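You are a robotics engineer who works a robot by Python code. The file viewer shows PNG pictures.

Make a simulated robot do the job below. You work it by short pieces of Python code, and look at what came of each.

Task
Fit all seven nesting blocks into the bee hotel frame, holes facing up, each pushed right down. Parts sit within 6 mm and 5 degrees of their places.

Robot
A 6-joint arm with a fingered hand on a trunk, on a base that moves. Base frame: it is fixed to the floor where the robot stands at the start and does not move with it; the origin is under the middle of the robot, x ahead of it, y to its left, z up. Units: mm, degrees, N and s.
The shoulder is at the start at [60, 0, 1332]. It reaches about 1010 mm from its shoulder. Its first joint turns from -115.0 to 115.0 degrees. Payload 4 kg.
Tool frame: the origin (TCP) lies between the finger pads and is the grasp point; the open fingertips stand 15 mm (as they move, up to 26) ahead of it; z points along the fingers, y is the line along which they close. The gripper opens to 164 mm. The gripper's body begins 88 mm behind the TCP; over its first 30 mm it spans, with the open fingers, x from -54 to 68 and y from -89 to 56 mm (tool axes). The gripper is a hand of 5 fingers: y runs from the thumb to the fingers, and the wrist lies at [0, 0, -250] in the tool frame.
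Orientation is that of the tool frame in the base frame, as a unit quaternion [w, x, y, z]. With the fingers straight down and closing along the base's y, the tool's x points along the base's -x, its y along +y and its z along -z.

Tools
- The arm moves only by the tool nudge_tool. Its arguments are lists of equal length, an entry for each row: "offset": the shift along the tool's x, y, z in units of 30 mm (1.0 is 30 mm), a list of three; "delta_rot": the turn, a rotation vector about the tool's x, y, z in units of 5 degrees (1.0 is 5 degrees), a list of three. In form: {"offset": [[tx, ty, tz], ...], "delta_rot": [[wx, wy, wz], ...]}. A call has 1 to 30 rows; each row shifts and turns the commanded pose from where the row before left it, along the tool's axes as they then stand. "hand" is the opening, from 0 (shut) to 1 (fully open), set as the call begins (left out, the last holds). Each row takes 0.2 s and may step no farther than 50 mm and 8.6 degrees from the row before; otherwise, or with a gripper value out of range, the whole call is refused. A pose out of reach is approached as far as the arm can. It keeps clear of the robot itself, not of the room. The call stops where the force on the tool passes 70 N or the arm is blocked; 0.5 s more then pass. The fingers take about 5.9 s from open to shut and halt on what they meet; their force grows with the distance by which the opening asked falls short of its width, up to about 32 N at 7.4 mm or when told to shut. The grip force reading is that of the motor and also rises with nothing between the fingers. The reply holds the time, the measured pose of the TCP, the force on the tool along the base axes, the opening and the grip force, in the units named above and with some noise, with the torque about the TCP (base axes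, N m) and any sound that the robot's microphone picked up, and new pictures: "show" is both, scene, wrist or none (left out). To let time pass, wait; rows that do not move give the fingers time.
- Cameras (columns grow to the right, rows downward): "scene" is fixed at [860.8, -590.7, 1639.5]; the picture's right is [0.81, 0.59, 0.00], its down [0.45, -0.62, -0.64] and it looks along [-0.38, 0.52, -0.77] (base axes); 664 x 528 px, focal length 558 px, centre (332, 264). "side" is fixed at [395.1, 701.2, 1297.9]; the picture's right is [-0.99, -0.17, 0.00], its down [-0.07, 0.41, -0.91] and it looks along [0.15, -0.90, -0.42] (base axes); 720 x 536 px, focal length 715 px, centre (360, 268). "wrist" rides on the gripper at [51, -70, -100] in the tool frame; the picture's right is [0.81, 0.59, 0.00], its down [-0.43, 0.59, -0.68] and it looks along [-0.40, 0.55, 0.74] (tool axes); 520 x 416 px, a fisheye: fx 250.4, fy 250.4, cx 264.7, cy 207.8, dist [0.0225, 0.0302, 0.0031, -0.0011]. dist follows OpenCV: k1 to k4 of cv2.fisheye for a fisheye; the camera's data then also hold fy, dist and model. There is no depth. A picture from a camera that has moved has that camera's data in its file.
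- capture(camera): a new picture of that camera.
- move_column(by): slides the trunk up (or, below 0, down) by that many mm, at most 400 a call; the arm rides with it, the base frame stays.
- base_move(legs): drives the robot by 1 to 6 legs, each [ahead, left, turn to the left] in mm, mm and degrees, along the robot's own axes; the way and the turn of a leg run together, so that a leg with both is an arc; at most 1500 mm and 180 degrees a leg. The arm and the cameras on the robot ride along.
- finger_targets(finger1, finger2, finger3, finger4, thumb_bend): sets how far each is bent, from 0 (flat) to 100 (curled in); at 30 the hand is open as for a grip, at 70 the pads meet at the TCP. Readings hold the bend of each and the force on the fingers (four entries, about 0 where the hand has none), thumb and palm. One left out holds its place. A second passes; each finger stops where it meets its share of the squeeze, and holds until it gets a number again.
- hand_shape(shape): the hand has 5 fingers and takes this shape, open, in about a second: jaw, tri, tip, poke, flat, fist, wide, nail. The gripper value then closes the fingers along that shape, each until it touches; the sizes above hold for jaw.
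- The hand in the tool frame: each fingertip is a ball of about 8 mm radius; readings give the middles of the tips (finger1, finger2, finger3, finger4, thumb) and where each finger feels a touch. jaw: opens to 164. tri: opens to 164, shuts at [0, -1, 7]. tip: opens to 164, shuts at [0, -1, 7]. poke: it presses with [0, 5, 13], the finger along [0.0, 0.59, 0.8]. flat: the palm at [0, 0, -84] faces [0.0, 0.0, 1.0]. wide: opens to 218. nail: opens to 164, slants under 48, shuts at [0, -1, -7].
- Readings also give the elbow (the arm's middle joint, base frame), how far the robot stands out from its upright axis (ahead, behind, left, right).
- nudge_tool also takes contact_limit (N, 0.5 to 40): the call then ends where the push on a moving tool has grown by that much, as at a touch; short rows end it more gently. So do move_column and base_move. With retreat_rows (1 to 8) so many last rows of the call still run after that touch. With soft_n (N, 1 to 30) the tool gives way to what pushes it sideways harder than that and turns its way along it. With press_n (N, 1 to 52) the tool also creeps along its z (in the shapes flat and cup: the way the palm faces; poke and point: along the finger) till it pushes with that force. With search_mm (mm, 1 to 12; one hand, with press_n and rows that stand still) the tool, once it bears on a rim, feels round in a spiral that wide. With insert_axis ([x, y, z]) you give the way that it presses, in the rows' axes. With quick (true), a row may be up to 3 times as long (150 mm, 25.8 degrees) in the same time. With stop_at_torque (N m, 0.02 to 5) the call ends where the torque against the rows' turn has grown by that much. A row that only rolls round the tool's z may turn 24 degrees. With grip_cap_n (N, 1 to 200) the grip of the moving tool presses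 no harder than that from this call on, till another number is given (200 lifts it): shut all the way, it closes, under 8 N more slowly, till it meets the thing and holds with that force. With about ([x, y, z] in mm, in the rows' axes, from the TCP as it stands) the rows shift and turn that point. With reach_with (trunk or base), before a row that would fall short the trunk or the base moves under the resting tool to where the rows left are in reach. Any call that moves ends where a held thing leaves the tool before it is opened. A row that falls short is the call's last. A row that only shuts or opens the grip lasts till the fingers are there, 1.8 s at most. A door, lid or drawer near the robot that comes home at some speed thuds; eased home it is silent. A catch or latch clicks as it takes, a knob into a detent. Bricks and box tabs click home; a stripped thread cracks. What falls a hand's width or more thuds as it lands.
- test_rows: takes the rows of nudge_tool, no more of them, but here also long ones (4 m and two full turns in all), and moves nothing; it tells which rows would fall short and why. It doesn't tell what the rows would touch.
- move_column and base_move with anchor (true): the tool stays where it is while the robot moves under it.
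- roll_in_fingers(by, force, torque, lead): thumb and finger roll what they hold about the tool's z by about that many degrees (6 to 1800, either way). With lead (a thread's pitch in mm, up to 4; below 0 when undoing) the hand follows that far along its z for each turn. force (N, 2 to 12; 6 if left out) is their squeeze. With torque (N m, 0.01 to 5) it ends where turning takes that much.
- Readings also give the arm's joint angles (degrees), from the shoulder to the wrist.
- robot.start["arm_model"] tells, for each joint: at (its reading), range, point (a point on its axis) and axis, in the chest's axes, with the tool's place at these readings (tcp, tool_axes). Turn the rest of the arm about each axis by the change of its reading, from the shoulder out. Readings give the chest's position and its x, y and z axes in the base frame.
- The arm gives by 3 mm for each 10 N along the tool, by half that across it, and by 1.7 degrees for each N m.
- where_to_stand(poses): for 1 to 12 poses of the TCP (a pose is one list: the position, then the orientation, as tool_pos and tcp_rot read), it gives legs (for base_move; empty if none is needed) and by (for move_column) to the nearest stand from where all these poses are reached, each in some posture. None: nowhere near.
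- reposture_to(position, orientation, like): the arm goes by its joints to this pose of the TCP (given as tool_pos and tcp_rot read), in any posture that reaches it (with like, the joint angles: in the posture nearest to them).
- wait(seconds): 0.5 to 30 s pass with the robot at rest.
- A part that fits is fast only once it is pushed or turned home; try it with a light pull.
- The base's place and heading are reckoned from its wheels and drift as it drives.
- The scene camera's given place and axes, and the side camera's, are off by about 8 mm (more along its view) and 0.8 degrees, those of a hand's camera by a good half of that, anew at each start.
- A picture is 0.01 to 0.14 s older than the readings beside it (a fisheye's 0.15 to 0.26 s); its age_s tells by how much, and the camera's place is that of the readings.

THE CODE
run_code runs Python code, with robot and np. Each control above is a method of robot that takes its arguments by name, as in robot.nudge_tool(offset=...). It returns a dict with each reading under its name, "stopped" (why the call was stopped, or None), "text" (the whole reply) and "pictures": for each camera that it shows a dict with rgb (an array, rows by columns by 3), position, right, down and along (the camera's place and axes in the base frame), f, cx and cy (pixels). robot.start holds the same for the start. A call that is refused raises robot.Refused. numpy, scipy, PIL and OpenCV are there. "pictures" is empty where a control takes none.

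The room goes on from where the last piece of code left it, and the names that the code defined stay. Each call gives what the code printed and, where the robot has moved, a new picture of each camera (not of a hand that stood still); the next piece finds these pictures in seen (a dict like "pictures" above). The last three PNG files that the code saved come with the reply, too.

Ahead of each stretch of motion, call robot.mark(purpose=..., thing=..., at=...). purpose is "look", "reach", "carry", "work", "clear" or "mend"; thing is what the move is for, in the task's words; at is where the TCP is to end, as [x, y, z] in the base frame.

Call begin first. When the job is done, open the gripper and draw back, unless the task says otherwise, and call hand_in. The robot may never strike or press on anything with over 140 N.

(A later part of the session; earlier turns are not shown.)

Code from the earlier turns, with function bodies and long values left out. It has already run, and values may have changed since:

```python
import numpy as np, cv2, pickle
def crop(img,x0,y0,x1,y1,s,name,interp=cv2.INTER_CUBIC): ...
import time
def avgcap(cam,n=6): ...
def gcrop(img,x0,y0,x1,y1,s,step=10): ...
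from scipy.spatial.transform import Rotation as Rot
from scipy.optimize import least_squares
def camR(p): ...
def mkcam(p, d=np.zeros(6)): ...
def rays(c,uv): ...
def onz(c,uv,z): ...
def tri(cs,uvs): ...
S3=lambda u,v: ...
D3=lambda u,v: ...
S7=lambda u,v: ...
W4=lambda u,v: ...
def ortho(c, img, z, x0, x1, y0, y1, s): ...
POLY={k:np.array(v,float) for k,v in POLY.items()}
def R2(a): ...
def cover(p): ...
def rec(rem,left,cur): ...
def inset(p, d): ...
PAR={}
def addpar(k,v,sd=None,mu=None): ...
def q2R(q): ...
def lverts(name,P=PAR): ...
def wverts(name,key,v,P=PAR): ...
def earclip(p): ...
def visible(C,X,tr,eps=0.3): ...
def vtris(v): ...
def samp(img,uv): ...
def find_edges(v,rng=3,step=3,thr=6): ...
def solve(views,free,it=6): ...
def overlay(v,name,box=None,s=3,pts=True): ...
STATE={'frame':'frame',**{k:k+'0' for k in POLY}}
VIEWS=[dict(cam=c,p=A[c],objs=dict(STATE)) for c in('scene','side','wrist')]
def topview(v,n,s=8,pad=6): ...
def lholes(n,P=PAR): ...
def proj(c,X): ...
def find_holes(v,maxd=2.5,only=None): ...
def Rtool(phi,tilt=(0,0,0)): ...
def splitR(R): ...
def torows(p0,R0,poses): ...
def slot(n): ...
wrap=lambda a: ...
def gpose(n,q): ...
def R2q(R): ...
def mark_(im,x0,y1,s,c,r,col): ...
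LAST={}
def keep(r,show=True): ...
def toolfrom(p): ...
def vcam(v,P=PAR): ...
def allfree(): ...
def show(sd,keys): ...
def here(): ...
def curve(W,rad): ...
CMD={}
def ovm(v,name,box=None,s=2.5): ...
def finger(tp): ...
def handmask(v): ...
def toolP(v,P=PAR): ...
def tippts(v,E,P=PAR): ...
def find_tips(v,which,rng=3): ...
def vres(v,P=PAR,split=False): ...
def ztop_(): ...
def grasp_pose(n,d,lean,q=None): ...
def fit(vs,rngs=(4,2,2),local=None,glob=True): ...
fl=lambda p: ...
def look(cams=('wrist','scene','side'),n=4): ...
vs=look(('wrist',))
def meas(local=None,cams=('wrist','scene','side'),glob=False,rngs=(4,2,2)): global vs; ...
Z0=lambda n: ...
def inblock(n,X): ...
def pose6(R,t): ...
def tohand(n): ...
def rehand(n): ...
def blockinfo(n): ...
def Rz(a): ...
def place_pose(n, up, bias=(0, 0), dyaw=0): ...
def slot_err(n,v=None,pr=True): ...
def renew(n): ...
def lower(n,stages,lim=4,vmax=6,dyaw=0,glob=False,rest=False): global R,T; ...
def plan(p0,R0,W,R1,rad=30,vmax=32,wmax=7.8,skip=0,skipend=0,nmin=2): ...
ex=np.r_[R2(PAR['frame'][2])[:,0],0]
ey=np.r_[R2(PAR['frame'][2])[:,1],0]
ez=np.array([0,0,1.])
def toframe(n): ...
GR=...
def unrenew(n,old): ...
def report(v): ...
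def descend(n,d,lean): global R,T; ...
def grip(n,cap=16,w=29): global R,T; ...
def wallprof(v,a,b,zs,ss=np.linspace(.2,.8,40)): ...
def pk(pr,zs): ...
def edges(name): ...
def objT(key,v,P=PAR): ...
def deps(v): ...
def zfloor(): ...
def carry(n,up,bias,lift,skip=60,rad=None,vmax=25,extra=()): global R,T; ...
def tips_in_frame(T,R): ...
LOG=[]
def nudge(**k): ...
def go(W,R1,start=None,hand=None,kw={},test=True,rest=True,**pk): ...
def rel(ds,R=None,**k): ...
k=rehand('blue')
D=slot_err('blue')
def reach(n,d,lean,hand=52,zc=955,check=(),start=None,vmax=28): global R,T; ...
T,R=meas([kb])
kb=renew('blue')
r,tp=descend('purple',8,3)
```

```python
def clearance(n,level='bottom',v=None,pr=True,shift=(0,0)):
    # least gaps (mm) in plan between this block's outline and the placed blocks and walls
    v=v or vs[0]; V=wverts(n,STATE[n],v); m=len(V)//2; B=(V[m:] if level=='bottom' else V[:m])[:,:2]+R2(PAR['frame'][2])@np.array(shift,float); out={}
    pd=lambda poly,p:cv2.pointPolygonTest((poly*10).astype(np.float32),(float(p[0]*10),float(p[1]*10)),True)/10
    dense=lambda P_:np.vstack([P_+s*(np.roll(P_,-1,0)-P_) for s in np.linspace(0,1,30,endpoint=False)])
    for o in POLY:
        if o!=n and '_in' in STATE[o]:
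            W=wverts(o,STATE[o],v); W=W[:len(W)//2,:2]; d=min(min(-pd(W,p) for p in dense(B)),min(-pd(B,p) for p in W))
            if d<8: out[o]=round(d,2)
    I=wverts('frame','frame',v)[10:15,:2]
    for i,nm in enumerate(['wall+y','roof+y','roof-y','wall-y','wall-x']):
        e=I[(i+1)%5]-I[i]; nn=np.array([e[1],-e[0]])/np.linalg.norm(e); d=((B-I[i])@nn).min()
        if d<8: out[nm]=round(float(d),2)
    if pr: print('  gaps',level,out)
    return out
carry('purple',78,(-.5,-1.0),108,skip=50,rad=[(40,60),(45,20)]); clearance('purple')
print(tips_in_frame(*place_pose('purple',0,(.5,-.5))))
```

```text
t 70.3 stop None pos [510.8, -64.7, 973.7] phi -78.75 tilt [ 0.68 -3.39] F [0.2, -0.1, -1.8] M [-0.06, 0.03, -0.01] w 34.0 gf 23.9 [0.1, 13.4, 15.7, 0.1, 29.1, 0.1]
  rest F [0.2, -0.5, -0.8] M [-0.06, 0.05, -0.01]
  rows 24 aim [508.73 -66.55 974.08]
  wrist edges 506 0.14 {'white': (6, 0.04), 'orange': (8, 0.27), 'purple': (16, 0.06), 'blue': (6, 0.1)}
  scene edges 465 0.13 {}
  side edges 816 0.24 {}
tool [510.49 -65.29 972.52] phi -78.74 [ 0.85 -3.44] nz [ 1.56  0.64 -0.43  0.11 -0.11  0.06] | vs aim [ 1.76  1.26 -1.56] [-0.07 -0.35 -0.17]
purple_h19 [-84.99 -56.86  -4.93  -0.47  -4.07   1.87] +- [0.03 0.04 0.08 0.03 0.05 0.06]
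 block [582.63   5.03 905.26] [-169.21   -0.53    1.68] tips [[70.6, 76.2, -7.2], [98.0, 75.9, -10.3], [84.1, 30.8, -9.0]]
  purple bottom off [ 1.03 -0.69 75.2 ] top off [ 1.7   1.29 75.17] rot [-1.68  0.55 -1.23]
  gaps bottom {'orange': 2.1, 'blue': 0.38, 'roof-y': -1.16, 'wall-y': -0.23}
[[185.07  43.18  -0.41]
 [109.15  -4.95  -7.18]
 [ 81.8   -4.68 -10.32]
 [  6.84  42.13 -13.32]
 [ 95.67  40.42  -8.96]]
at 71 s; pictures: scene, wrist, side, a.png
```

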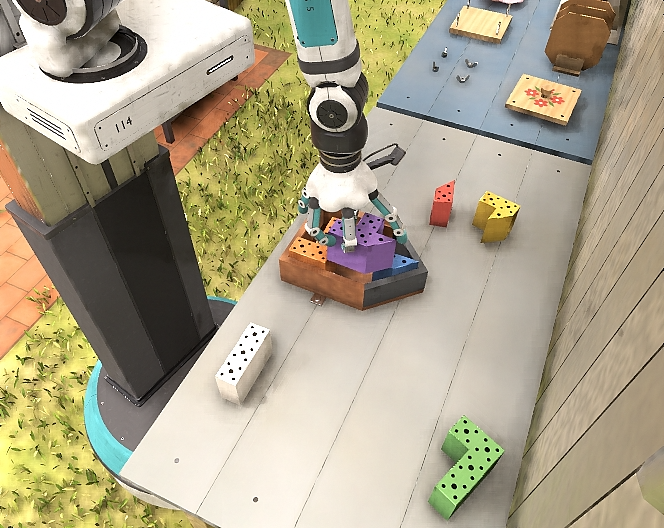

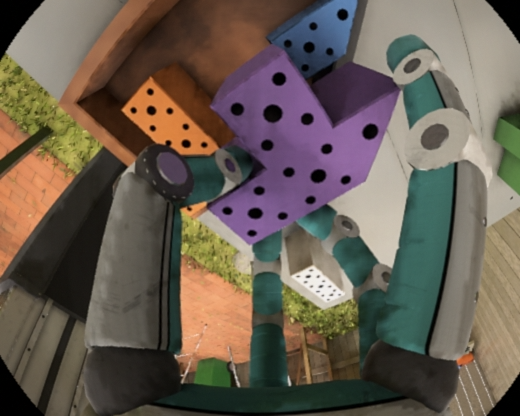

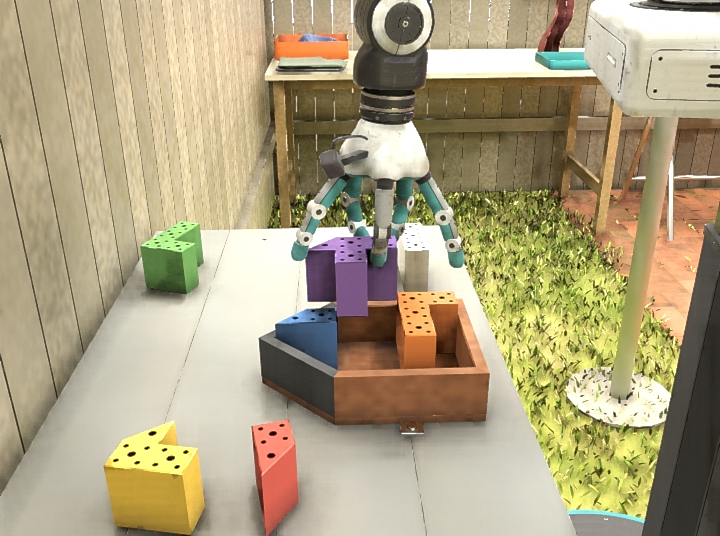

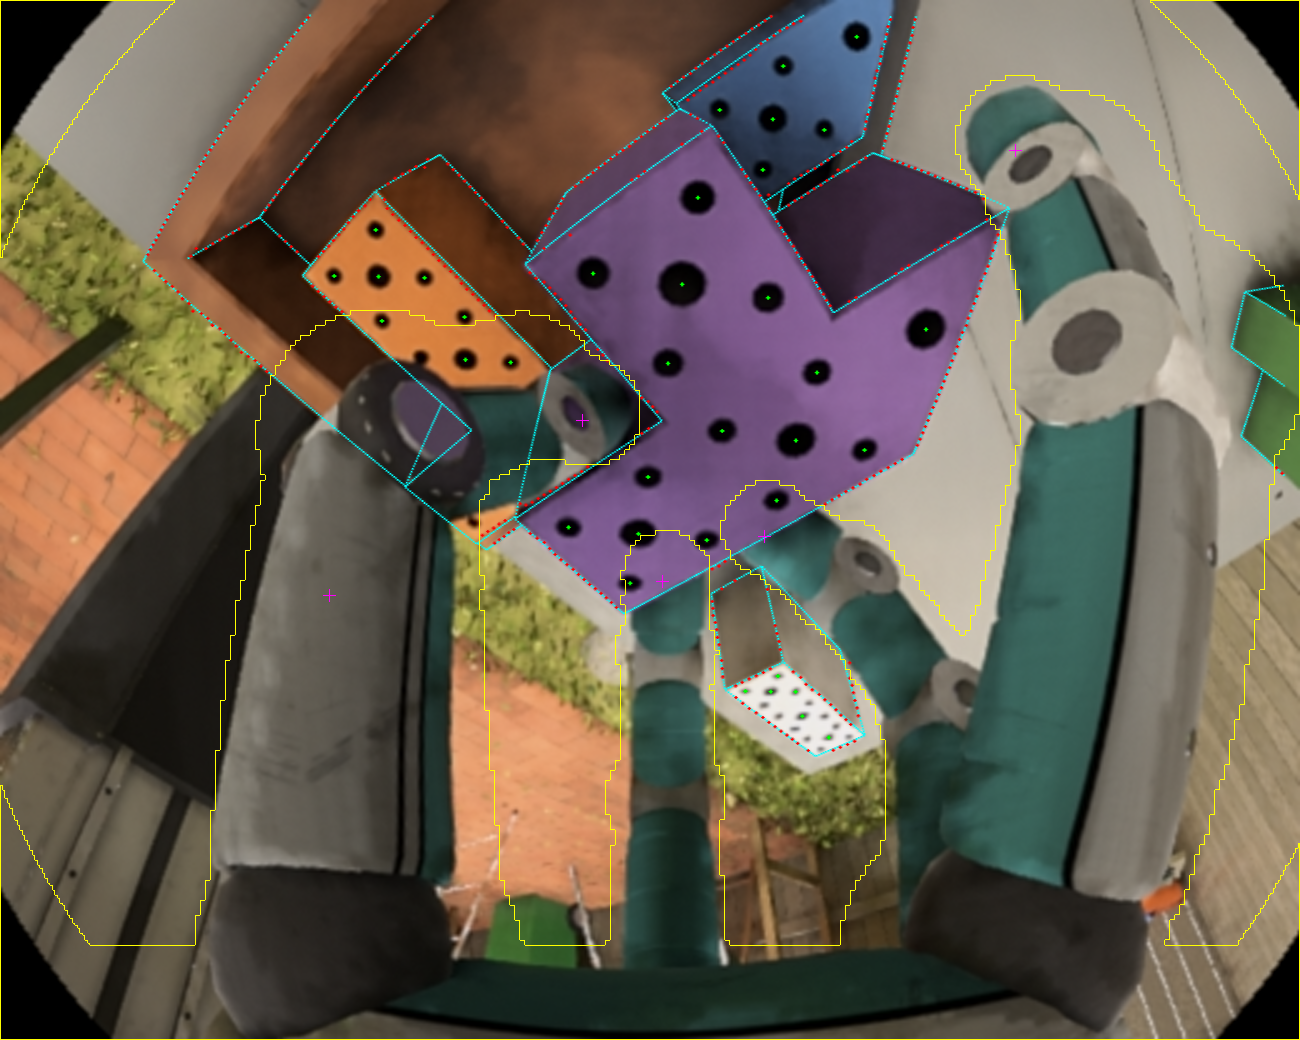

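```python
t0=time.time(); sd=solve(VIEWS,allfree(),it=4); show(sd,['wrist','wrist_k','frame','zt','cell','fdim','zin','H','ins','hz']); print(time.time()-t0)
for v in vs: report(v)
for n in('orange','blue','purple'): slot_err(n)
r=keep(robot.finger_targets(finger1=0,finger4=0))
D=lower('purple',[(71,(0,-1.1)),(59,(0,-.8))],vmax=4,lim=3,rest=True); clearance('purple')
```

```text
wrist [-0.81 -4.43  5.16 -0.28 -0.17  0.42] +- [0.12 0.17 0.21 0.04 0.04 0.04]
wrist_k [0.   0.   0.33 0.66] +- [0.   0.   0.14 0.12]
frame [ 419.96 -100.49   12.02] +- [0.26 0.26 0.05]
zt [821.14] +- [0.34]
cell [35.91] +- [0.03]
fdim [ 0.47 13.43 60.95  8.94] +- [0.04 0.04 0.06 0.07]
zin [10.28] +- [0.02]
H [67.89] +- [0.06]
ins [0.51] +- [0.01]
hz [0.94 9.77 6.  ] +- [0.01 0.01 0.01]
13.863934755325317
  wrist edges 506 0.15 {'white': (6, 0.05), 'orange': (8, 0.17), 'purple': (16, 0.05), 'blue': (6, 0.09)}
  scene edges 465 0.14 {}
  side edges 816 0.23 {'blue': (2, 0.13)}
  orange bottom off [-0.59 -0.85  0.  ] top off [-0.59 -0.85  0.  ] rot [ 0.    0.   -0.24]
  blue bottom off [ 1.25 -0.08  0.  ] top off [ 1.25 -0.08  0.  ] rot [0.   0.   0.31]
  purple bottom off [ 1.03 -0.72 75.36] top off [ 1.73  1.24 75.33] rot [-1.66  0.57 -1.24]
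t 72.6 stop None pos [511.1, -67.0, 972.6] phi -78.75 tilt [ 0.8  -3.49] F [-0.6, -0.5, -2.1] M [-0.03, 0.05, -0.02] w 96.8 gf 24.5 [0.1, 12.6, 12.0, 0.1, 24.6, 0.0]
t 74.3 stop None pos [509.8, -69.5, 955.9] phi -77.47 tilt [ 2.46 -3.54] F [0.1, -0.1, -1.4] M [-0.02, 0.01, -0.01] w 96.8 gf 24.9 [0.0, 12.7, 11.9, 0.1, 24.7, 0.0]
  rest F [-0.2, -0.6, -2.4] M [0.0, 0.03, 0.02]
  rows 7 aim [509.71 -67.69 955.35]
  wrist edges 550 0.16 {'white': (6, 0.06), 'orange': (7, 0.03), 'purple': (16, 0.05), 'blue': (6, 0.09)}
  scene edges 452 0.13 {}
  side edges 787 0.25 {}
tool [510.19 -68.57 956.12] phi -77.49 [ 2.51 -3.58] nz [ 0.12  0.43  0.2   0.12 -0.04 -0.05] | vs aim [ 0.48 -0.88  0.77] [-0.14  0.01  0.09]
purple_h20 [-84.24 -60.    -6.57   1.04  -4.88   2.14] +- [0.03 0.05 0.09 0.03 0.06 0.06]
  purple bottom off [-0.61 -0.89 59.13] top off [ 0.32 -0.22 59.12] rot [-0.55  0.79  1.62]
  gaps bottom {'orange': 1.09, 'blue': 0.25, 'roof-y': 0.54, 'wall-y': -1.27}
at 75 s; pictures: scene, wrist, side
```

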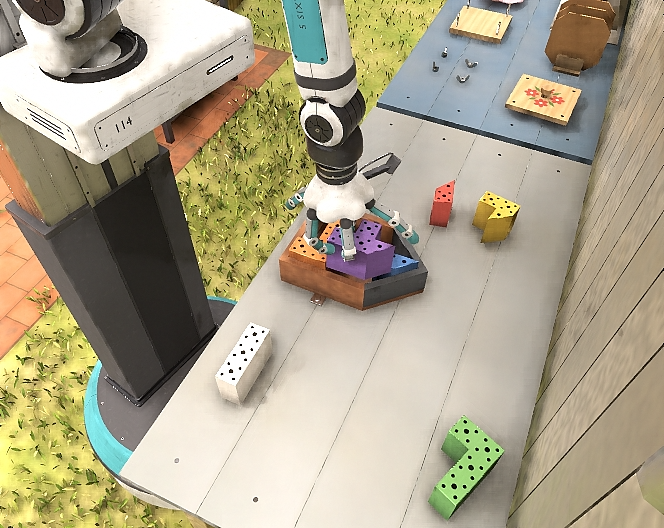

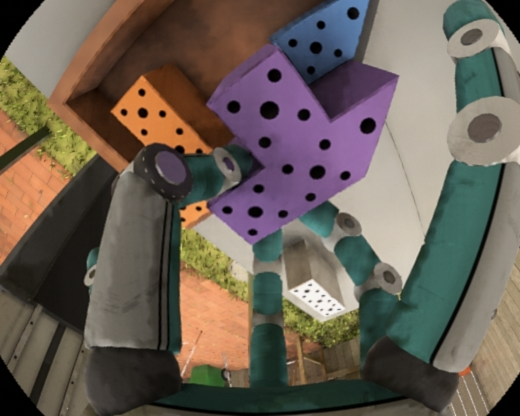

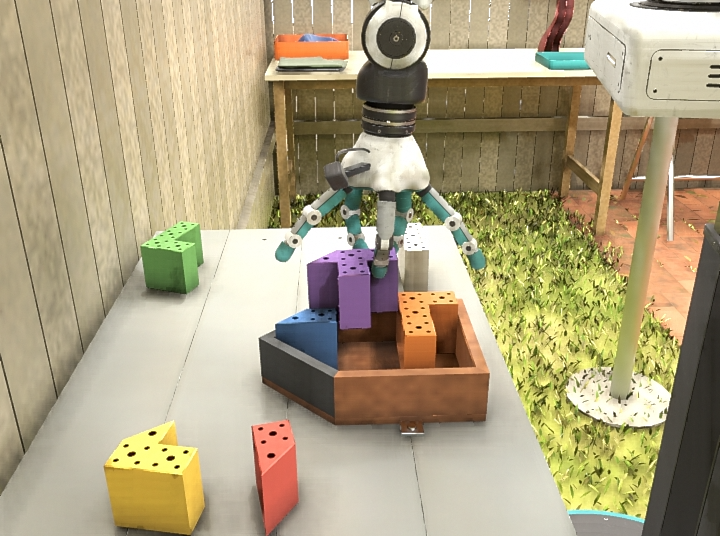

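```python
D=lower('purple',[(55,(-.1,.3)),(53,(-.1,.3))],vmax=2,lim=3,rest=True); c=clearance('purple'); print(LAST['fingertips'])
```

```text
t 76.5 stop None pos [508.6, -66.2, 948.6] phi -79.08 tilt [ 3.04 -4.09] F [0.2, 0.2, -2.4] M [-0.04, 0.03, -0.03] w 96.8 gf 24.7 [0.0, 12.6, 11.9, 0.1, 24.6, 0.0]
  rest F [-0.6, 0.3, -0.7] M [-0.05, 0.04, -0.03]
  rows 6 aim [508.91 -67.5  949.41]
  wrist edges 541 0.13 {'white': (5, 0.05), 'orange': (7, 0.03), 'purple': (16, 0.05), 'blue': (6, 0.1)}
  scene edges 445 0.13 {}
  side edges 795 0.25 {'purple': (3, 0.17)}
tool [509.49 -67.83 949.56] phi -79.23 [ 3.07 -4.17] nz [ 0.49  1.36  0.32  0.15 -0.08  0.01] | vs aim [ 0.58 -0.33  0.15] [-0.03  0.16 -0.12]
purple_h21 [-84.2  -60.1   -6.55   1.1   -4.87   2.19] +- [0.03 0.04 0.09 0.03 0.06 0.06]
  purple bottom off [ 0.27 -0.2  53.11] top off [ 0.45 -0.15 53.11] rot [-0.04  0.15 -0.07]
  gaps bottom {'orange': 1.93, 'blue': 1.02, 'roof-y': 0.6, 'wall-y': 0.76}
[[109.8, -36.2, -10.6], [16.9, 17.9, 4.4], [-12.7, 18.0, 6.2], [-110.9, -35.9, -10.4], [0.0, -26.9, 6.9]]
at 77 s; pictures: scene, wrist, side
```

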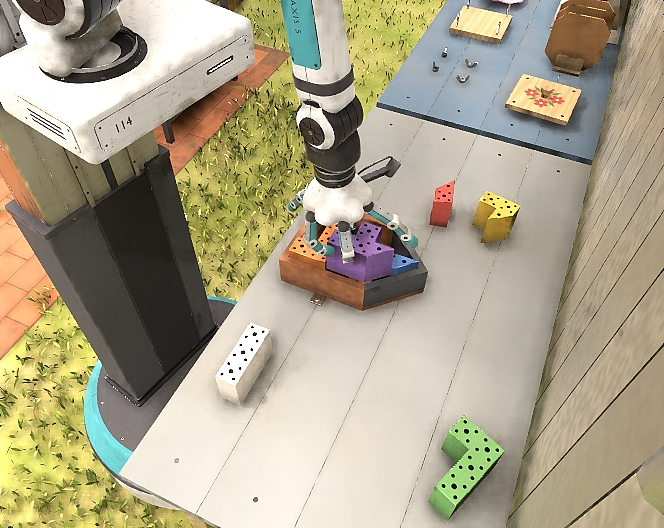

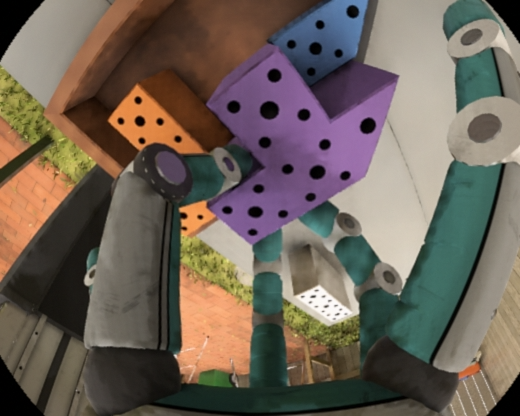

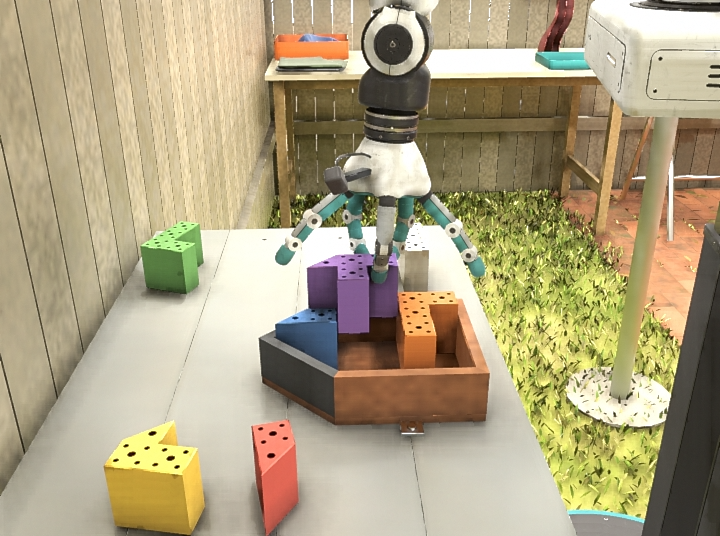

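```python
def straight(n,dz,side=(0,0),after=8,lim=5,step=5):
    global T,R
    m=max(2,int(np.ceil(dz/step))); z=np.linspace(0,dz,m+1); s=np.clip((z-after)/max(dz-after,1e-6),0,1); sv=side[0]*ex+side[1]*ey
    CMD.update(p=toolP(vs[0])[0]-dz*ez+sv,R=toolP(vs[0])[1])
    r=rel([-a*ez+b*sv for a,b in zip(np.diff(z),np.diff(s))]+[0*ez]*2,contact_limit=lim); print(r.get('mean force'))
    k=rehand(n); T,R=meas([k]); D=slot_err(n); clearance(n); print(tips_in_frame(T,R).round(1).tolist()); return r,D
r,D=straight('purple',50,(.1,-.4))
```

```text
t 79.7 stop None pos [508.0, -67.6, 898.2] phi -79.21 tilt [ 2.99 -3.63] F [0.5, -0.3, -1.6] M [-0.01, 0.05, -0.03] w 96.8 gf 24.8 [0.0, 12.6, 11.8, 0.0, 24.6, 0.0]
[-0.06, 0.17, -2.22]
  wrist edges 623 0.21 {'white': (2, 0.13), 'orange': (8, 0.11), 'purple': (16, 0.06), 'blue': (5, 0.12)}
  scene edges 403 0.13 {}
  side edges 742 0.25 {}
tool [508.07 -67.82 899.7 ] phi -79.24 [ 3.13 -3.63] nz [ 0.37  1.37 -0.13  0.16  0.14  0.03] | vs aim [-1.61  0.39  0.14] [0.07 0.54 0.01]
purple_h22 [-84.19 -60.13  -6.77   1.09  -4.98   2.31] +- [0.03 0.04 0.09 0.03 0.06 0.06]
  purple bottom off [-1.85  0.22  3.06] top off [-0.92  0.2   3.06] rot [ 0.01  0.78 -0.06]
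  gaps bottom {'orange': -0.19, 'blue': 0.61, 'roof-y': 2.4, 'wall-y': 1.17}
[[202.4, 46.7, 20.4], [109.8, -4.5, -3.5], [80.4, -3.8, -7.5], [-17.6, 51.7, 4.2], [94.0, 40.7, -5.4]]
at 80 s; pictures: scene, wrist, side
```

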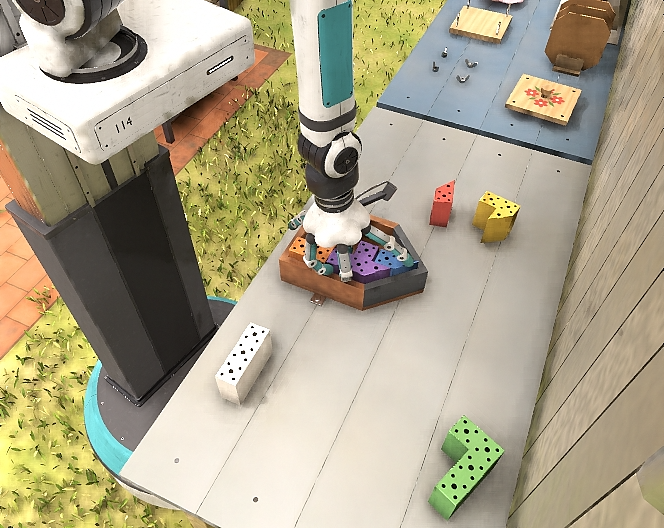

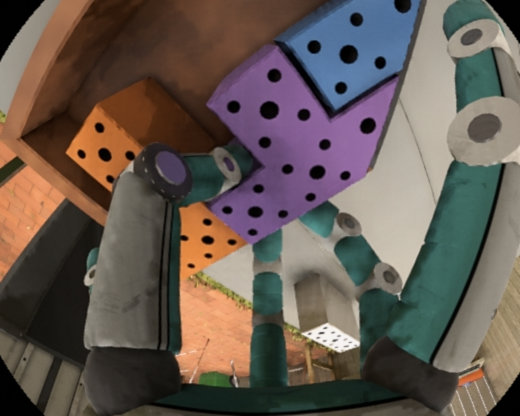

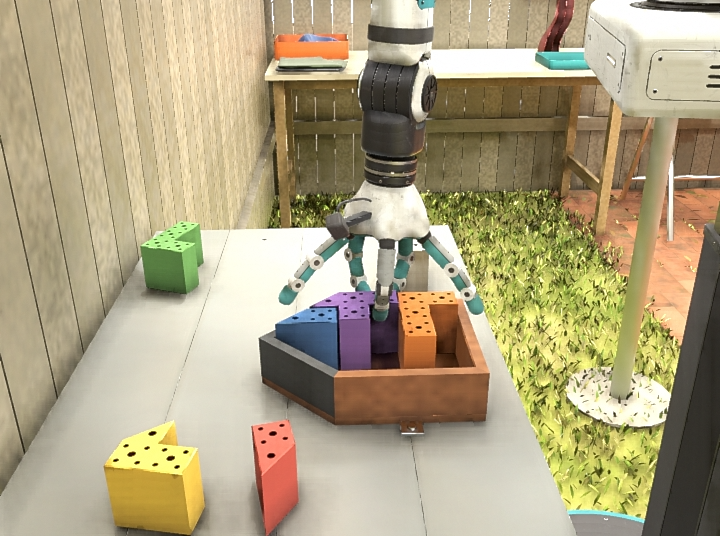

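```python
AM=robot.start['arm_model']; JI=[0,1,3,4,5,6]; CH=np.array([109.5,-198.5,1331.9])
def fk(q):
    R=np.eye(3); t=np.zeros(3)
    for j,i in enumerate(JI):
        Rj=Rot.from_rotvec(np.radians(q[j]-AM['at'][i])*np.array(AM['axis'][i])/np.linalg.norm(AM['axis'][i])).as_matrix(); p=np.array(AM['point'][i]); t=t+R@(p-Rj@p); R=R@Rj
    return CH+R@np.array(AM['tcp'])+t,R@TA
U_,_,Vt_=np.linalg.svd(np.array(AM['tool_axes']).T); TA=U_@Vt_
def jac(q):
    R=np.eye(3); t=np.zeros(3); ax=[];pt=[]
    for j,i in enumerate(JI):
        a=np.array(AM['axis'][i])/np.linalg.norm(AM['axis'][i]); p=np.array(AM['point'][i]); ax.append(R@a); pt.append(R@p+t)
        Rj=Rot.from_rotvec(np.radians(q[j]-AM['at'][i])*a).as_matrix(); t=t+R@(p-Rj@p); R=R@Rj
    P_=R@np.array(AM['tcp'])+t; ax=np.array(ax)
    return CH+P_,R@TA,np.vstack([np.radians(np.cross(ax,P_-np.array(pt))).T,ax.T])
def ik(p,R,q):
    q=np.array(q,float)
    for _ in range(20):
        p1,R1,J=jac(q); e=np.r_[p-p1,np.degrees(Rot.from_matrix(R@R1.T).as_rotvec())]; q+=np.linalg.solve(J,e)
        if abs(e).max()<1e-3: break
    return q
def wview(i): return next((v for v in VIEWS if v.get('nz')=='nz%d'%i and v['cam']=='wrist'),None)
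def cmdpath(log,p,R,q):
    out=[]
    for k,r,nv in log:
        Q=[]
        for o,d in zip(k['offset'],k['delta_rot']):
            p=p+R@np.array(o)*30; R=R@Rot.from_rotvec(np.radians(5*np.array(d))).as_matrix(); q=ik(p,R,q); Q.append(q)
        out.append((np.array(Q),p,R))
    return out
v=wview(LOG[0][2]); p,R_=toolP(v); q0=ik(p,R_,np.array(v['rd']['joint angles'])[JI]); CP=cmdpath(LOG,p,R_,q0)
prev=q0
for i,((k,r,nv),(Q,p,R_)) in enumerate(zip(LOG,CP)):
    v=wview(nv+1); qa=ik(*toolP(v),Q[-1]); QQ=np.vstack([prev,Q]); prev=Q[-1]
    # travel since the last reversal within this call
    tr=[]
    for j in range(6):
        d=np.diff(QQ[:,j]); d=d[abs(d)>1e-3]; s=0
        for x in d[::-1]:
            if s*x<0: break
            s+=x
        tr.append(s)
    print(i,len(Q),'last travel',np.array(tr),'\n    vision-cmd',qa-Q[-1],' reading-cmd',np.array(v['rd']['joint angles'])[JI]-Q[-1],' xyz',toolP(v)[0]-p,v['rd']['chest position'])
```

```text
0 6 last travel [ 0.59  1.22 -0.31  1.29 -1.73 -1.53] 
    vision-cmd [ 0.08  0.07 -0.15  0.13  0.24 -0.56]  reading-cmd [ 0.27 -0.18  0.25  0.31  0.03 -0.89]  xyz [ 0.17 -0.23 -0.03] [109.4, -194.7, 1332.3]
1 5 last travel [ 0.    0.81 -0.42  0.05 -0.39 -0.06] 
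    vision-cmd [-0.   -0.11 -0.22 -0.07  0.57 -0.24]  reading-cmd [ 0.27 -0.29  0.07  0.25  0.33 -0.63]  xyz [0.71 0.34 1.73] [109.0, -195.7, 1331.7]
2 1 last travel [0 0 0 0 0 0] 
    vision-cmd [-0.12  0.   -0.05 -0.2  -0.07  0.08]  reading-cmd [ 0.17 -0.29  0.27  0.05 -0.17 -0.33]  xyz [0.55 0.81 0.08] [109.1, -195.2, 1332.2]
3 19 last travel [ 42.92  12.68 -19.62  -0.    -1.75   0.64] 
    vision-cmd [-0.18  0.1  -0.19 -0.16  0.23  0.09]  reading-cmd [ 0.05 -0.2   0.08  0.01  0.14 -0.11]  xyz [ 0.53  1.17 -0.2 ] [109.7, -198.6, 1331.8]
4 6 last travel [-0.    3.69 -2.09  0.22 -1.89  0.  ] 
    vision-cmd [-0.01  0.23 -0.47  0.37  0.48 -0.54]  reading-cmd [ 0.09  0.11 -0.32  0.49  0.33 -0.67]  xyz [ 1.15  0.62 -0.33] [109.8, -198.6, 1331.8]
5 24 last travel [-40.39   3.1   -0.35  -5.28 -26.49 195.48] 
    vision-cmd [-0.15  0.19 -0.12  0.2  -0.32 -0.12]  reading-cmd [ 0.07 -0.08  0.25  0.01 -0.48 -0.15]  xyz [ 1.    1.62 -0.81] [110.2, -195.8, 1331.7]
6 7 last travel [ -0.04   2.91  -0.61  14.46  -3.49 -17.04] 
    vision-cmd [-0.08  0.07 -0.16 -0.41 -0.11  0.31]  reading-cmd [ 0.21 -0.19  0.16 -0.25 -0.29 -0.02]  xyz [ 1.54  0.78 -0.05] [110.2, -195.8, 1331.7]
7 6 last travel [-0.02  1.07 -0.1  10.71 -2.14 -9.06] 
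    vision-cmd [ 0.02  0.08 -0.33 -1.59  0.19  1.52]  reading-cmd [ 0.23 -0.16  0.02 -1.07  0.05  0.84]  xyz [2.14 0.45 0.09] [110.3, -195.8, 1331.7]
8 12 last travel [   0.07    9.24   -3.67  117.7     0.82 -117.85] 
    vision-cmd [  0.06   0.01  -0.41 -21.13  -0.39  21.04]  reading-cmd [  0.26  -0.3   -0.01 -12.27  -0.27  11.99]  xyz [0.57 0.81 0.24] [110.3, -195.8, 1331.4]
at 80 s; pictures: none, as the robot has not moved
```

```python
print(LAST['joint angles'],CP[-1][0])
def play(Q,b,s):
    for q in Q: s=np.clip(s,q-b,q+b)
    return s
def sim(x,log,v0):
    p,R_=toolP(v0); p=p+x[6:9]; R_=Rot.from_rotvec(np.radians(x[9:12])).as_matrix()@R_; q=ik(p,R_,np.array(v0['rd']['joint angles'])[JI]); s=ik(*toolP(v0),q); out=[]
    for Q,pc,Rc in cmdpath(log,p,R_,q): s=play(Q,abs(x[:6]),s); out.append((s,Q[-1],pc,Rc))
    return out
def bres(x,log,v0,pr=False):
    r=[]
    for (k,rr,nv),(s,q,pc,Rc) in zip(log,sim(x,log,v0)):
        v=wview(nv+1)
        if np.linalg.norm(v['rd']['force'])>3.2: continue
        pa,Ra=toolP(v); pm,Rm=fk(s); e=np.r_[pa-pm,np.degrees(Rot.from_matrix(Ra@Rm.T).as_rotvec())]; r.append(e/[.3,.3,.4,.08,.08,.08])
        if pr: print(e,' without play',np.r_[pa-pc,np.degrees(Rot.from_matrix(Ra@Rc.T).as_rotvec())])
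    return np.r_[np.concatenate(r),(x[:6]-.08)/.1]
v0_=wview(LOG[0][2]); res=least_squares(bres,np.r_[[.08]*6,np.zeros(6)],args=(LOG,v0_),diff_step=None,x_scale=[.05]*6+[1]*3+[.1]*3,loss='soft_l1',max_nfev=25); print(np.round(res.x,3).tolist()); _=bres(res.x,LOG,v0_,True)
for n in('red','yellow','green','white'):
    for lean in(-6,0,6):
        G,RG=grasp_pose(n,6,lean,slot(n)); q=ik(G+110*ez,RG,[-30,35,120,0,20,wrap(30-splitR(RG)[0])]); o=[]
        for u in range(100,-1,-5):
            q=ik(G+(10+u)*ez,RG,q)
            if u in(80,50,15,0): o.append(q[3:].round().tolist())
        print(n,lean,o)
```

```text
[-19.6, 45.6, 0.0, 131.0, 127.6, 2.1, -28.7] [[-19.93  37.59 134.36  25.94   3.49  73.38]
 [-19.92  38.52 134.03  30.99   2.97  68.32]
 [-19.92  39.45 133.68  37.96   2.48  61.33]
 [-19.91  40.38 133.33  47.83   2.06  51.45]
 [-19.9   41.3  132.97  61.74   1.73  37.52]
 [-19.89  42.23 132.6   79.98   1.55  19.25]
 [-19.88  43.15 132.22 100.03   1.55  -0.81]
 [-19.87  44.07 131.83 117.57   1.72 -18.37]
 [-19.86  44.99 131.43 130.65   2.02 -31.46]
 [-19.86  45.9  131.01 139.87   2.37 -40.69]
 [-19.86  45.9  131.01 139.87   2.37 -40.69]
 [-19.86  45.9  131.01 139.87   2.37 -40.69]]
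[0.003, 0.091, 0.108, 0.114, -0.0, 0.048, 1.142, 0.935, -0.453, 0.038, 0.101, 0.076]
[-0.61 -0.79 -0.01  0.07  0.09  0.22]  without play [-0.96 -1.18  0.43  0.02  0.09  0.28]
[-0.63  0.19  0.24 -0.03  0.03 -0.  ]  without play [-1.11  0.1   0.68 -0.07  0.07  0.14]
[ 0.01 -0.35  0.1   0.28  0.03  0.1 ]  without play [-0.44 -0.48  0.55  0.24  0.06  0.15]
[ 0.27  0.97 -0.74  0.09 -0.34  0.07]  without play [-0.33  0.81 -0.43  0.1  -0.31  0.  ]
[ 0.79  0.24 -0.   -0.02 -0.31  0.03]  without play [ 0.24 -0.04  0.33 -0.04 -0.3   0.09]
[ 0.17 -0.57 -0.12 -0.09 -0.04 -0.09]  without play [ 0.85 -0.37  0.47 -0.07 -0.14 -0.03]
[-0.11  0.11  0.2   0.    0.38 -0.09]  without play [-0.63 -0.05  0.62 -0.    0.4  -0.02]
red -6 [[3.0, 32.0, 103.0], [3.0, 30.0, 103.0], [4.0, 27.0, 102.0], [4.0, 26.0, 102.0]]
red 0 [[0.0, 24.0, 107.0], [0.0, 21.0, 107.0], [0.0, 18.0, 107.0], [0.0, 17.0, 107.0]]
red 6 [[-7.0, 16.0, 114.0], [-8.0, 13.0, 116.0], [-11.0, 9.0, 119.0], [-13.0, 8.0, 120.0]]
yellow -6 [[19.0, 18.0, -182.0], [23.0, 15.0, -186.0], [29.0, 12.0, -192.0], [32.0, 11.0, -196.0]]
yellow 0 [[0.0, 20.0, -161.0], [0.0, 17.0, -161.0], [0.0, 13.0, -161.0], [0.0, 12.0, -161.0]]
yellow 6 [[-14.0, 24.0, -144.0], [-16.0, 21.0, -142.0], [-19.0, 18.0, -139.0], [-20.0, 16.0, -138.0]]
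green -6 [[-15.0, 21.0, 39.0], [-18.0, 18.0, 42.0], [-22.0, 15.0, 46.0], [-24.0, 13.0, 48.0]]
green 0 [[0.0, 17.0, 21.0], [0.0, 14.0, 21.0], [0.0, 10.0, 21.0], [0.0, 9.0, 21.0]]
green 6 [[22.0, 15.0, -5.0], [29.0, 12.0, -11.0], [40.0, 9.0, -22.0], [46.0, 8.0, -29.0]]
white -6 [[-21.0, 15.0, 49.0], [-28.0, 11.0, 56.0], [-41.0, 8.0, 70.0], [-50.0, 7.0, 79.0]]
white 0 [[0.0, 10.0, 25.0], [0.0, 6.0, 24.0], [1.0, 2.0, 24.0], [-66.0, -0.0, 91.0]]
white 6 [[40.0, 9.0, -20.0], [67.0, 6.0, -46.0], [109.0, 6.0, -89.0], [122.0, 7.0, -102.0]]
at 80 s; pictures: none, as the robot has not moved
```

```python
robot.mark(purpose='work',thing='purple nesting block',at=fl(place_pose('purple',0)[0]))
D=lower('purple',[(2,(.5,-.6)),(1.5,(.5,-.6))],vmax=1.5,lim=6,rest=True); c=clearance('purple'); print(tips_in_frame(T,R).round(1).tolist(),LAST['joint angles'])
```

```text
t 81.0 stop None pos [509.1, -67.5, 897.8] phi -79.08 tilt [ 3.33 -4.75] F [-0.8, -0.1, 3.0] M [-0.05, 0.11, -0.02] w 96.8 gf 26.3 [0.0, 12.5, 15.5, 0.0, 24.4, 0.1]
  rest F [-1.2, 1.5, 2.9] M [-0.1, 0.05, -0.04]
  rows 4 aim [509.69 -68.32 897.77]
  wrist edges 600 0.19 {'white': (2, 0.11), 'orange': (8, 0.15), 'purple': (16, 0.05), 'blue': (5, 0.1)}
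  scene edges 400 0.13 {}
  side edges 728 0.22 {}
tool [509.4  -68.24 898.29] phi -79.17 [ 3.31 -4.76] nz [ 2.39  0.61  0.55  0.02 -0.01  0.01] | vs aim [-0.29  0.09  0.52] [ 0.02 -0.37 -0.02]
purple_h23 [-84.02 -60.51  -7.82   1.38  -5.76   2.45] +- [0.03 0.04 0.09 0.04 0.07 0.06]
  purple bottom off [-0.11 -0.63  2.01] top off [ 0.36 -0.36  2.01] rot [-0.23  0.4   0.3 ]
  gaps bottom {'orange': 1.55, 'blue': 1.3, 'roof-y': 0.57, 'wall-y': 0.09}
[[203.2, 46.2, 21.2], [111.1, -5.2, -4.6], [81.8, -4.7, -7.8], [-16.5, 50.9, 0.6], [95.3, 40.1, -6.8]] [-19.6, 45.9, 0.0, 131.4, 153.0, 3.3, -54.1]
at 81 s; pictures: scene, wrist, side
```

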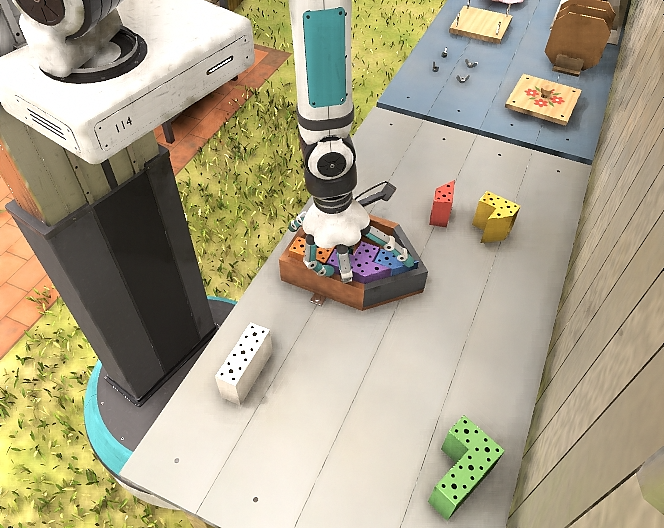

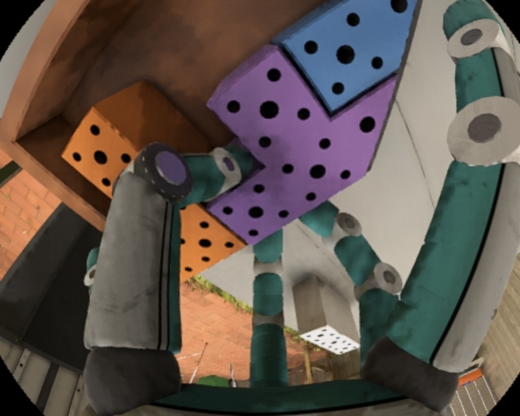

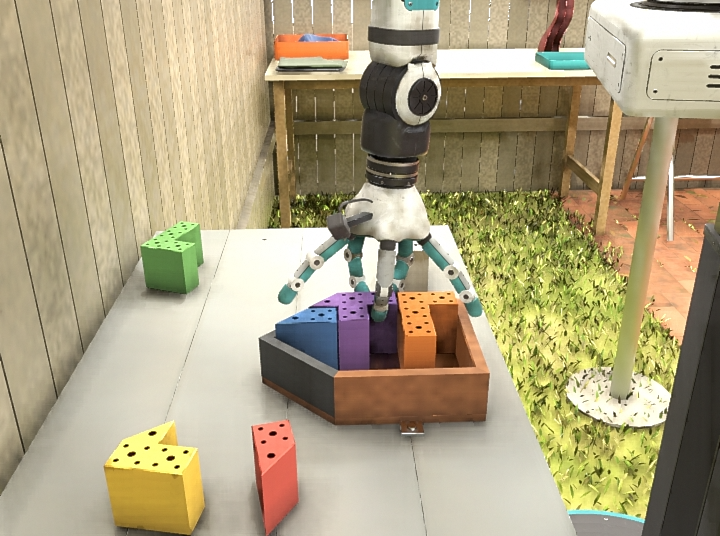

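```python
def jpath(ds,every=1):
    q=np.array(LAST['joint angles'])[JI]; p,R_=fk(q); o=[]
    for d in ds:
        for s in range(4): p=p+np.array(d)/4; q=ik(p,R_,q)
        o.append(q[3:].round().tolist())
    return o[::every]
kp=toframe('purple')
r=rel([1*ez],hand=46/164); print(r['fingertips'],r['shape'])
T,R=meas([kp]); slot_err('purple'); tf=tips_in_frame(T,R); print(tf.round(1).tolist())
print(jpath([5*ez,8*ez,8*ez,3*ez+5*ex,10*ex,10*ex,5*ex]))
```

```text
t 82.1 stop None pos [510.0, -68.6, 897.1] phi -79.08 tilt [ 3.34 -4.86] F [-0.1, 0.6, 0.8] M [-0.02, 0.03, -0.01] w 37.5 gf 0.1 [0.1, 0.7, 2.1, 0.0, 1.6, 0.1]
[[109.6, -34.9, -9.3], [16.0, 18.6, 5.8], [-13.9, 19.2, 5.5], [-110.9, -35.9, -10.4], [-0.1, -29.4, 7.7]] tri
  wrist edges 636 0.22 {'white': (2, 0.07), 'orange': (8, 0.14), 'purple': (16, 0.68), 'blue': (5, 0.06)}
  scene edges 393 0.13 {'purple': (10, 0.6)}
  side edges 718 0.25 {'purple': (7, 0.41)}
tool [510.49 -67.91 898.3 ] phi -79.20 [ 3.33 -4.91] nz [-0.61  0.79  0.41  0.08  0.02  0.  ] | vs aim [0.79 0.41 0.53] [ 0.04 -0.51 -0.05]
purple_in24 [ 581.65    6.22 -168.25] +- [0.04 0.05 0.05]
  purple bottom off [ 0.65 -0.85  0.  ] top off [ 0.65 -0.85  0.  ] rot [ 0.    0.   -0.28]
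[[204.2, 45.0, 20.1], [111.4, -5.7, -6.0], [81.6, -5.6, -8.6], [-15.3, 51.0, 0.3], [96.5, 42.7, -7.5]]
[[149.0, 3.0, -50.0], [138.0, 2.0, -39.0], [117.0, 2.0, -18.0], [83.0, 1.0, 16.0], [47.0, 2.0, 52.0], [30.0, 3.0, 68.0], [26.0, 4.0, 73.0]]
at 82 s; pictures: scene, wrist, side
```

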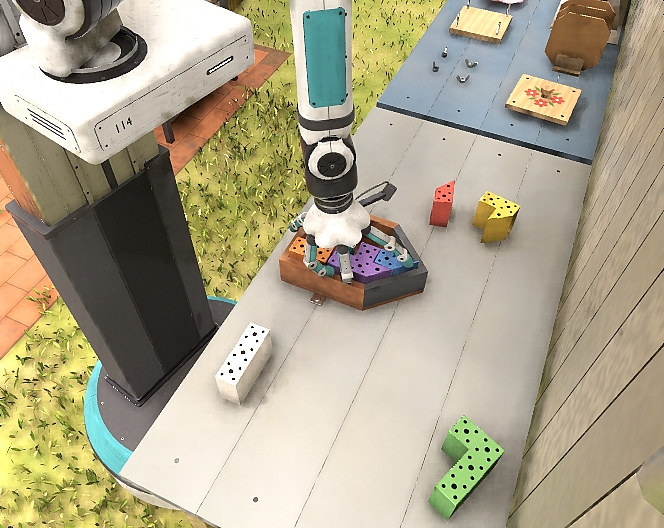

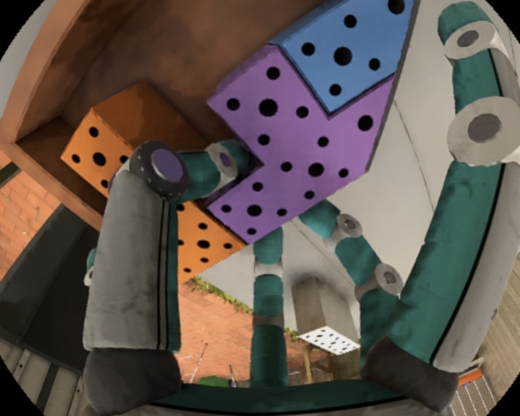

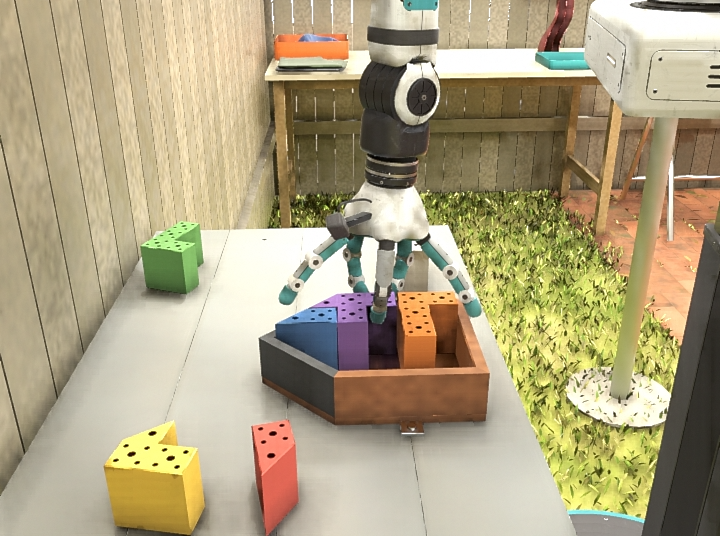

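```python
def dropviews(vv): VIEWS[:]=[v for v in VIEWS if v.get('nz')!=vv[0]['nz']]
dropviews(vs)
r=keep(nudge(**Z0(3),hand=46/164)); print(r['fingertips'])
assert r['width']>42
T,R=meas([kp]); slot_err('purple'); tf=tips_in_frame(T,R); print(tf.round(1).tolist())
up=13-tf[[1,2,4],2].min(); sx=126-tf[4,0]; sy=63-tf[4,1]
robot.mark(purpose='work',thing='purple nesting block',at=fl(T+sx*ex+sy*ey+(up-6)*ez))
sv=sx*ex+sy*ey
ds=[.25*up*ez,.4*up*ez,.3*up*ez+.03*sv,.1*up*ez+.22*sv,.35*sv,.3*sv-.05*up*ez,.1*sv-1.5*ez]
print(jpath(ds))
r=rel(ds+[-2*ez]*4,contact_limit=10)
kp=renew('purple'); CMD['p']=T+sv+(up-5)*ez
T,R=meas([kp]); slot_err('purple'); print(tips_in_frame(T,R).round(1).tolist(),LAST['joint angles']); clearance('purple')
```

```text
t 83.1 stop None pos [510.4, -68.5, 897.6] phi -79.08 tilt [ 3.36 -4.98] F [0.9, 0.2, 2.2] M [-0.04, 0.04, 0.01] w 47.3 gf 0.0 [0.0, 0.0, 1.6, 0.0, 0.1, 0.0]
[[107.6, -35.1, -7.6], [19.5, 20.8, 4.9], [-15.6, 22.3, 4.7], [-110.9, -35.9, -10.4], [-0.7, -32.4, 7.2]]
  wrist edges 557 0.23 {'white': (2, 0.09), 'orange': (10, 0.09), 'purple': (16, 0.05), 'blue': (5, 0.11)}
  scene edges 394 0.13 {}
  side edges 723 0.21 {}
tool [510.92 -67.83 898.84] phi -79.19 [ 3.37 -4.97] nz [-0.22  0.78  0.44  0.12 -0.03  0.  ] | vs aim [1.23 0.49 1.06] [ 0.08 -0.57 -0.04]
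purple_in24 [ 581.78    6.78 -168.43] +- [0.04 0.04 0.03]
  purple bottom off [ 0.79 -0.14  0.  ] top off [ 0.79 -0.14  0.  ] rot [ 0.    0.   -0.45]
[[202.8, 45.3, 18.9], [115.2, -8.0, -4.3], [80.3, -8.7, -7.6], [-14.9, 51.0, 0.7], [96.4, 45.7, -6.3]]
[[149.0, 3.0, -50.0], [138.0, 2.0, -39.0], [121.0, 2.0, -22.0], [83.0, 1.0, 17.0], [42.0, 2.0, 58.0], [27.0, 3.0, 74.0], [25.0, 3.0, 76.0]]
t 84.7 stop None pos [516.6, -60.2, 918.5] phi -79.20 tilt [ 3.18 -5.57] F [-0.5, 0.3, 0.3] M [0.02, 0.01, 0.0] w 44.7 gf 0.0 [0.0, 0.1, 0.1, 0.0, 0.0, 0.0]
  wrist edges 531 0.13 {'white': (2, 0.1), 'orange': (8, 0.16), 'purple': (16, 0.04), 'blue': (6, 0.05)}
  scene edges 407 0.13 {}
  side edges 747 0.13 {}
tool [516.16 -61.95 919.35] phi -79.17 [ 3.25 -5.62] nz [ 0.46 -0.43  0.54  0.18 -0.04  0.04] | vs aim [-20.12 -17.25   4.95] [-0.04 -1.23 -0.04]
purple_in25 [ 581.7     6.79 -168.39] +- [0.04 0.05 0.04]
  purple bottom off [ 0.74 -0.16  0.  ] top off [ 0.74 -0.16  0.  ] rot [ 0.    0.   -0.41]
[[212.9, 52.0, 44.3], [120.0, -6.2, 14.3], [84.6, -7.2, 11.4], [-8.5, 56.1, 18.3], [103.6, 48.8, 14.6]] [-20.5, 42.3, 0.0, 132.0, 127.8, 1.3, -27.9]
  gaps bottom {'orange': 2.29, 'blue': 1.12, 'roof-y': 0.06, 'wall-y': 0.66}
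at 85 s; pictures: scene, wrist, side
```

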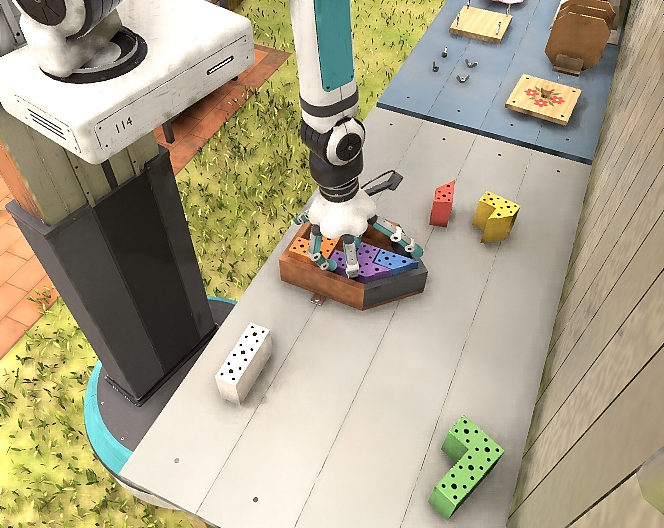

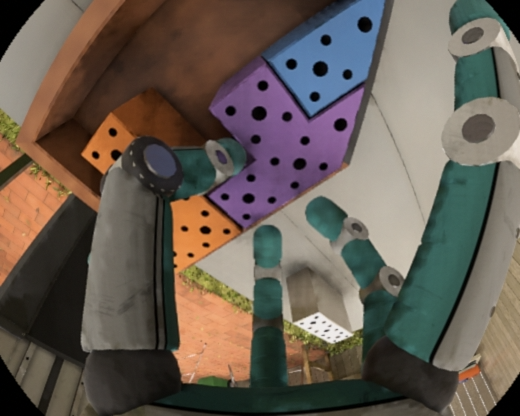

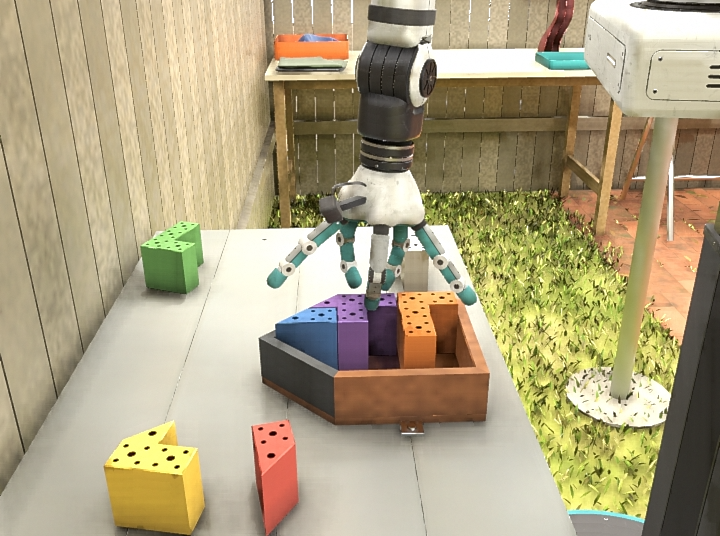

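```python
print([l for l in r['text'].split('\n') if l.split(':')[0] not in robot.start])
tf=tips_in_frame(T,R); sv=(126-tf[4,0])*ex+(63-tf[4,1])*ey
ds=[.3*sv,.4*sv,.3*sv]
print(robot.test_rows(offset=[(R.T@d/30).tolist() for d in ds],delta_rot=[[0,0,0]]*3)['text'],jpath(ds))
```

```text
["out of reach, approached as far as the arm can: row 5 (row 5: the arm can't take that pose from this posture; short by 11.0 mm and 0.0 degrees)", "joints allow a turn about the tool's z of: [200.0, -230.0]"]
would fall short: row 2 (row 2: the arm can't take that pose from this posture; short by 8.0 mm and 0.0 degrees; another posture of the arm reaches the last pose; with reach_with the robot looks for a place from which the rows are in reach)
fingertips at the last pose, as now bent (base frame): [[637.0, 14.0, 943.0], [558.0, -63.0, 913.0], [523.0, -69.0, 910.0], [419.0, -28.0, 917.0], [530.0, -11.0, 913.0]] [[85.0, 1.0, 16.0], [35.0, 2.0, 66.0], [21.0, 2.0, 80.0]]
at 85 s; pictures: scene, wrist, side
```

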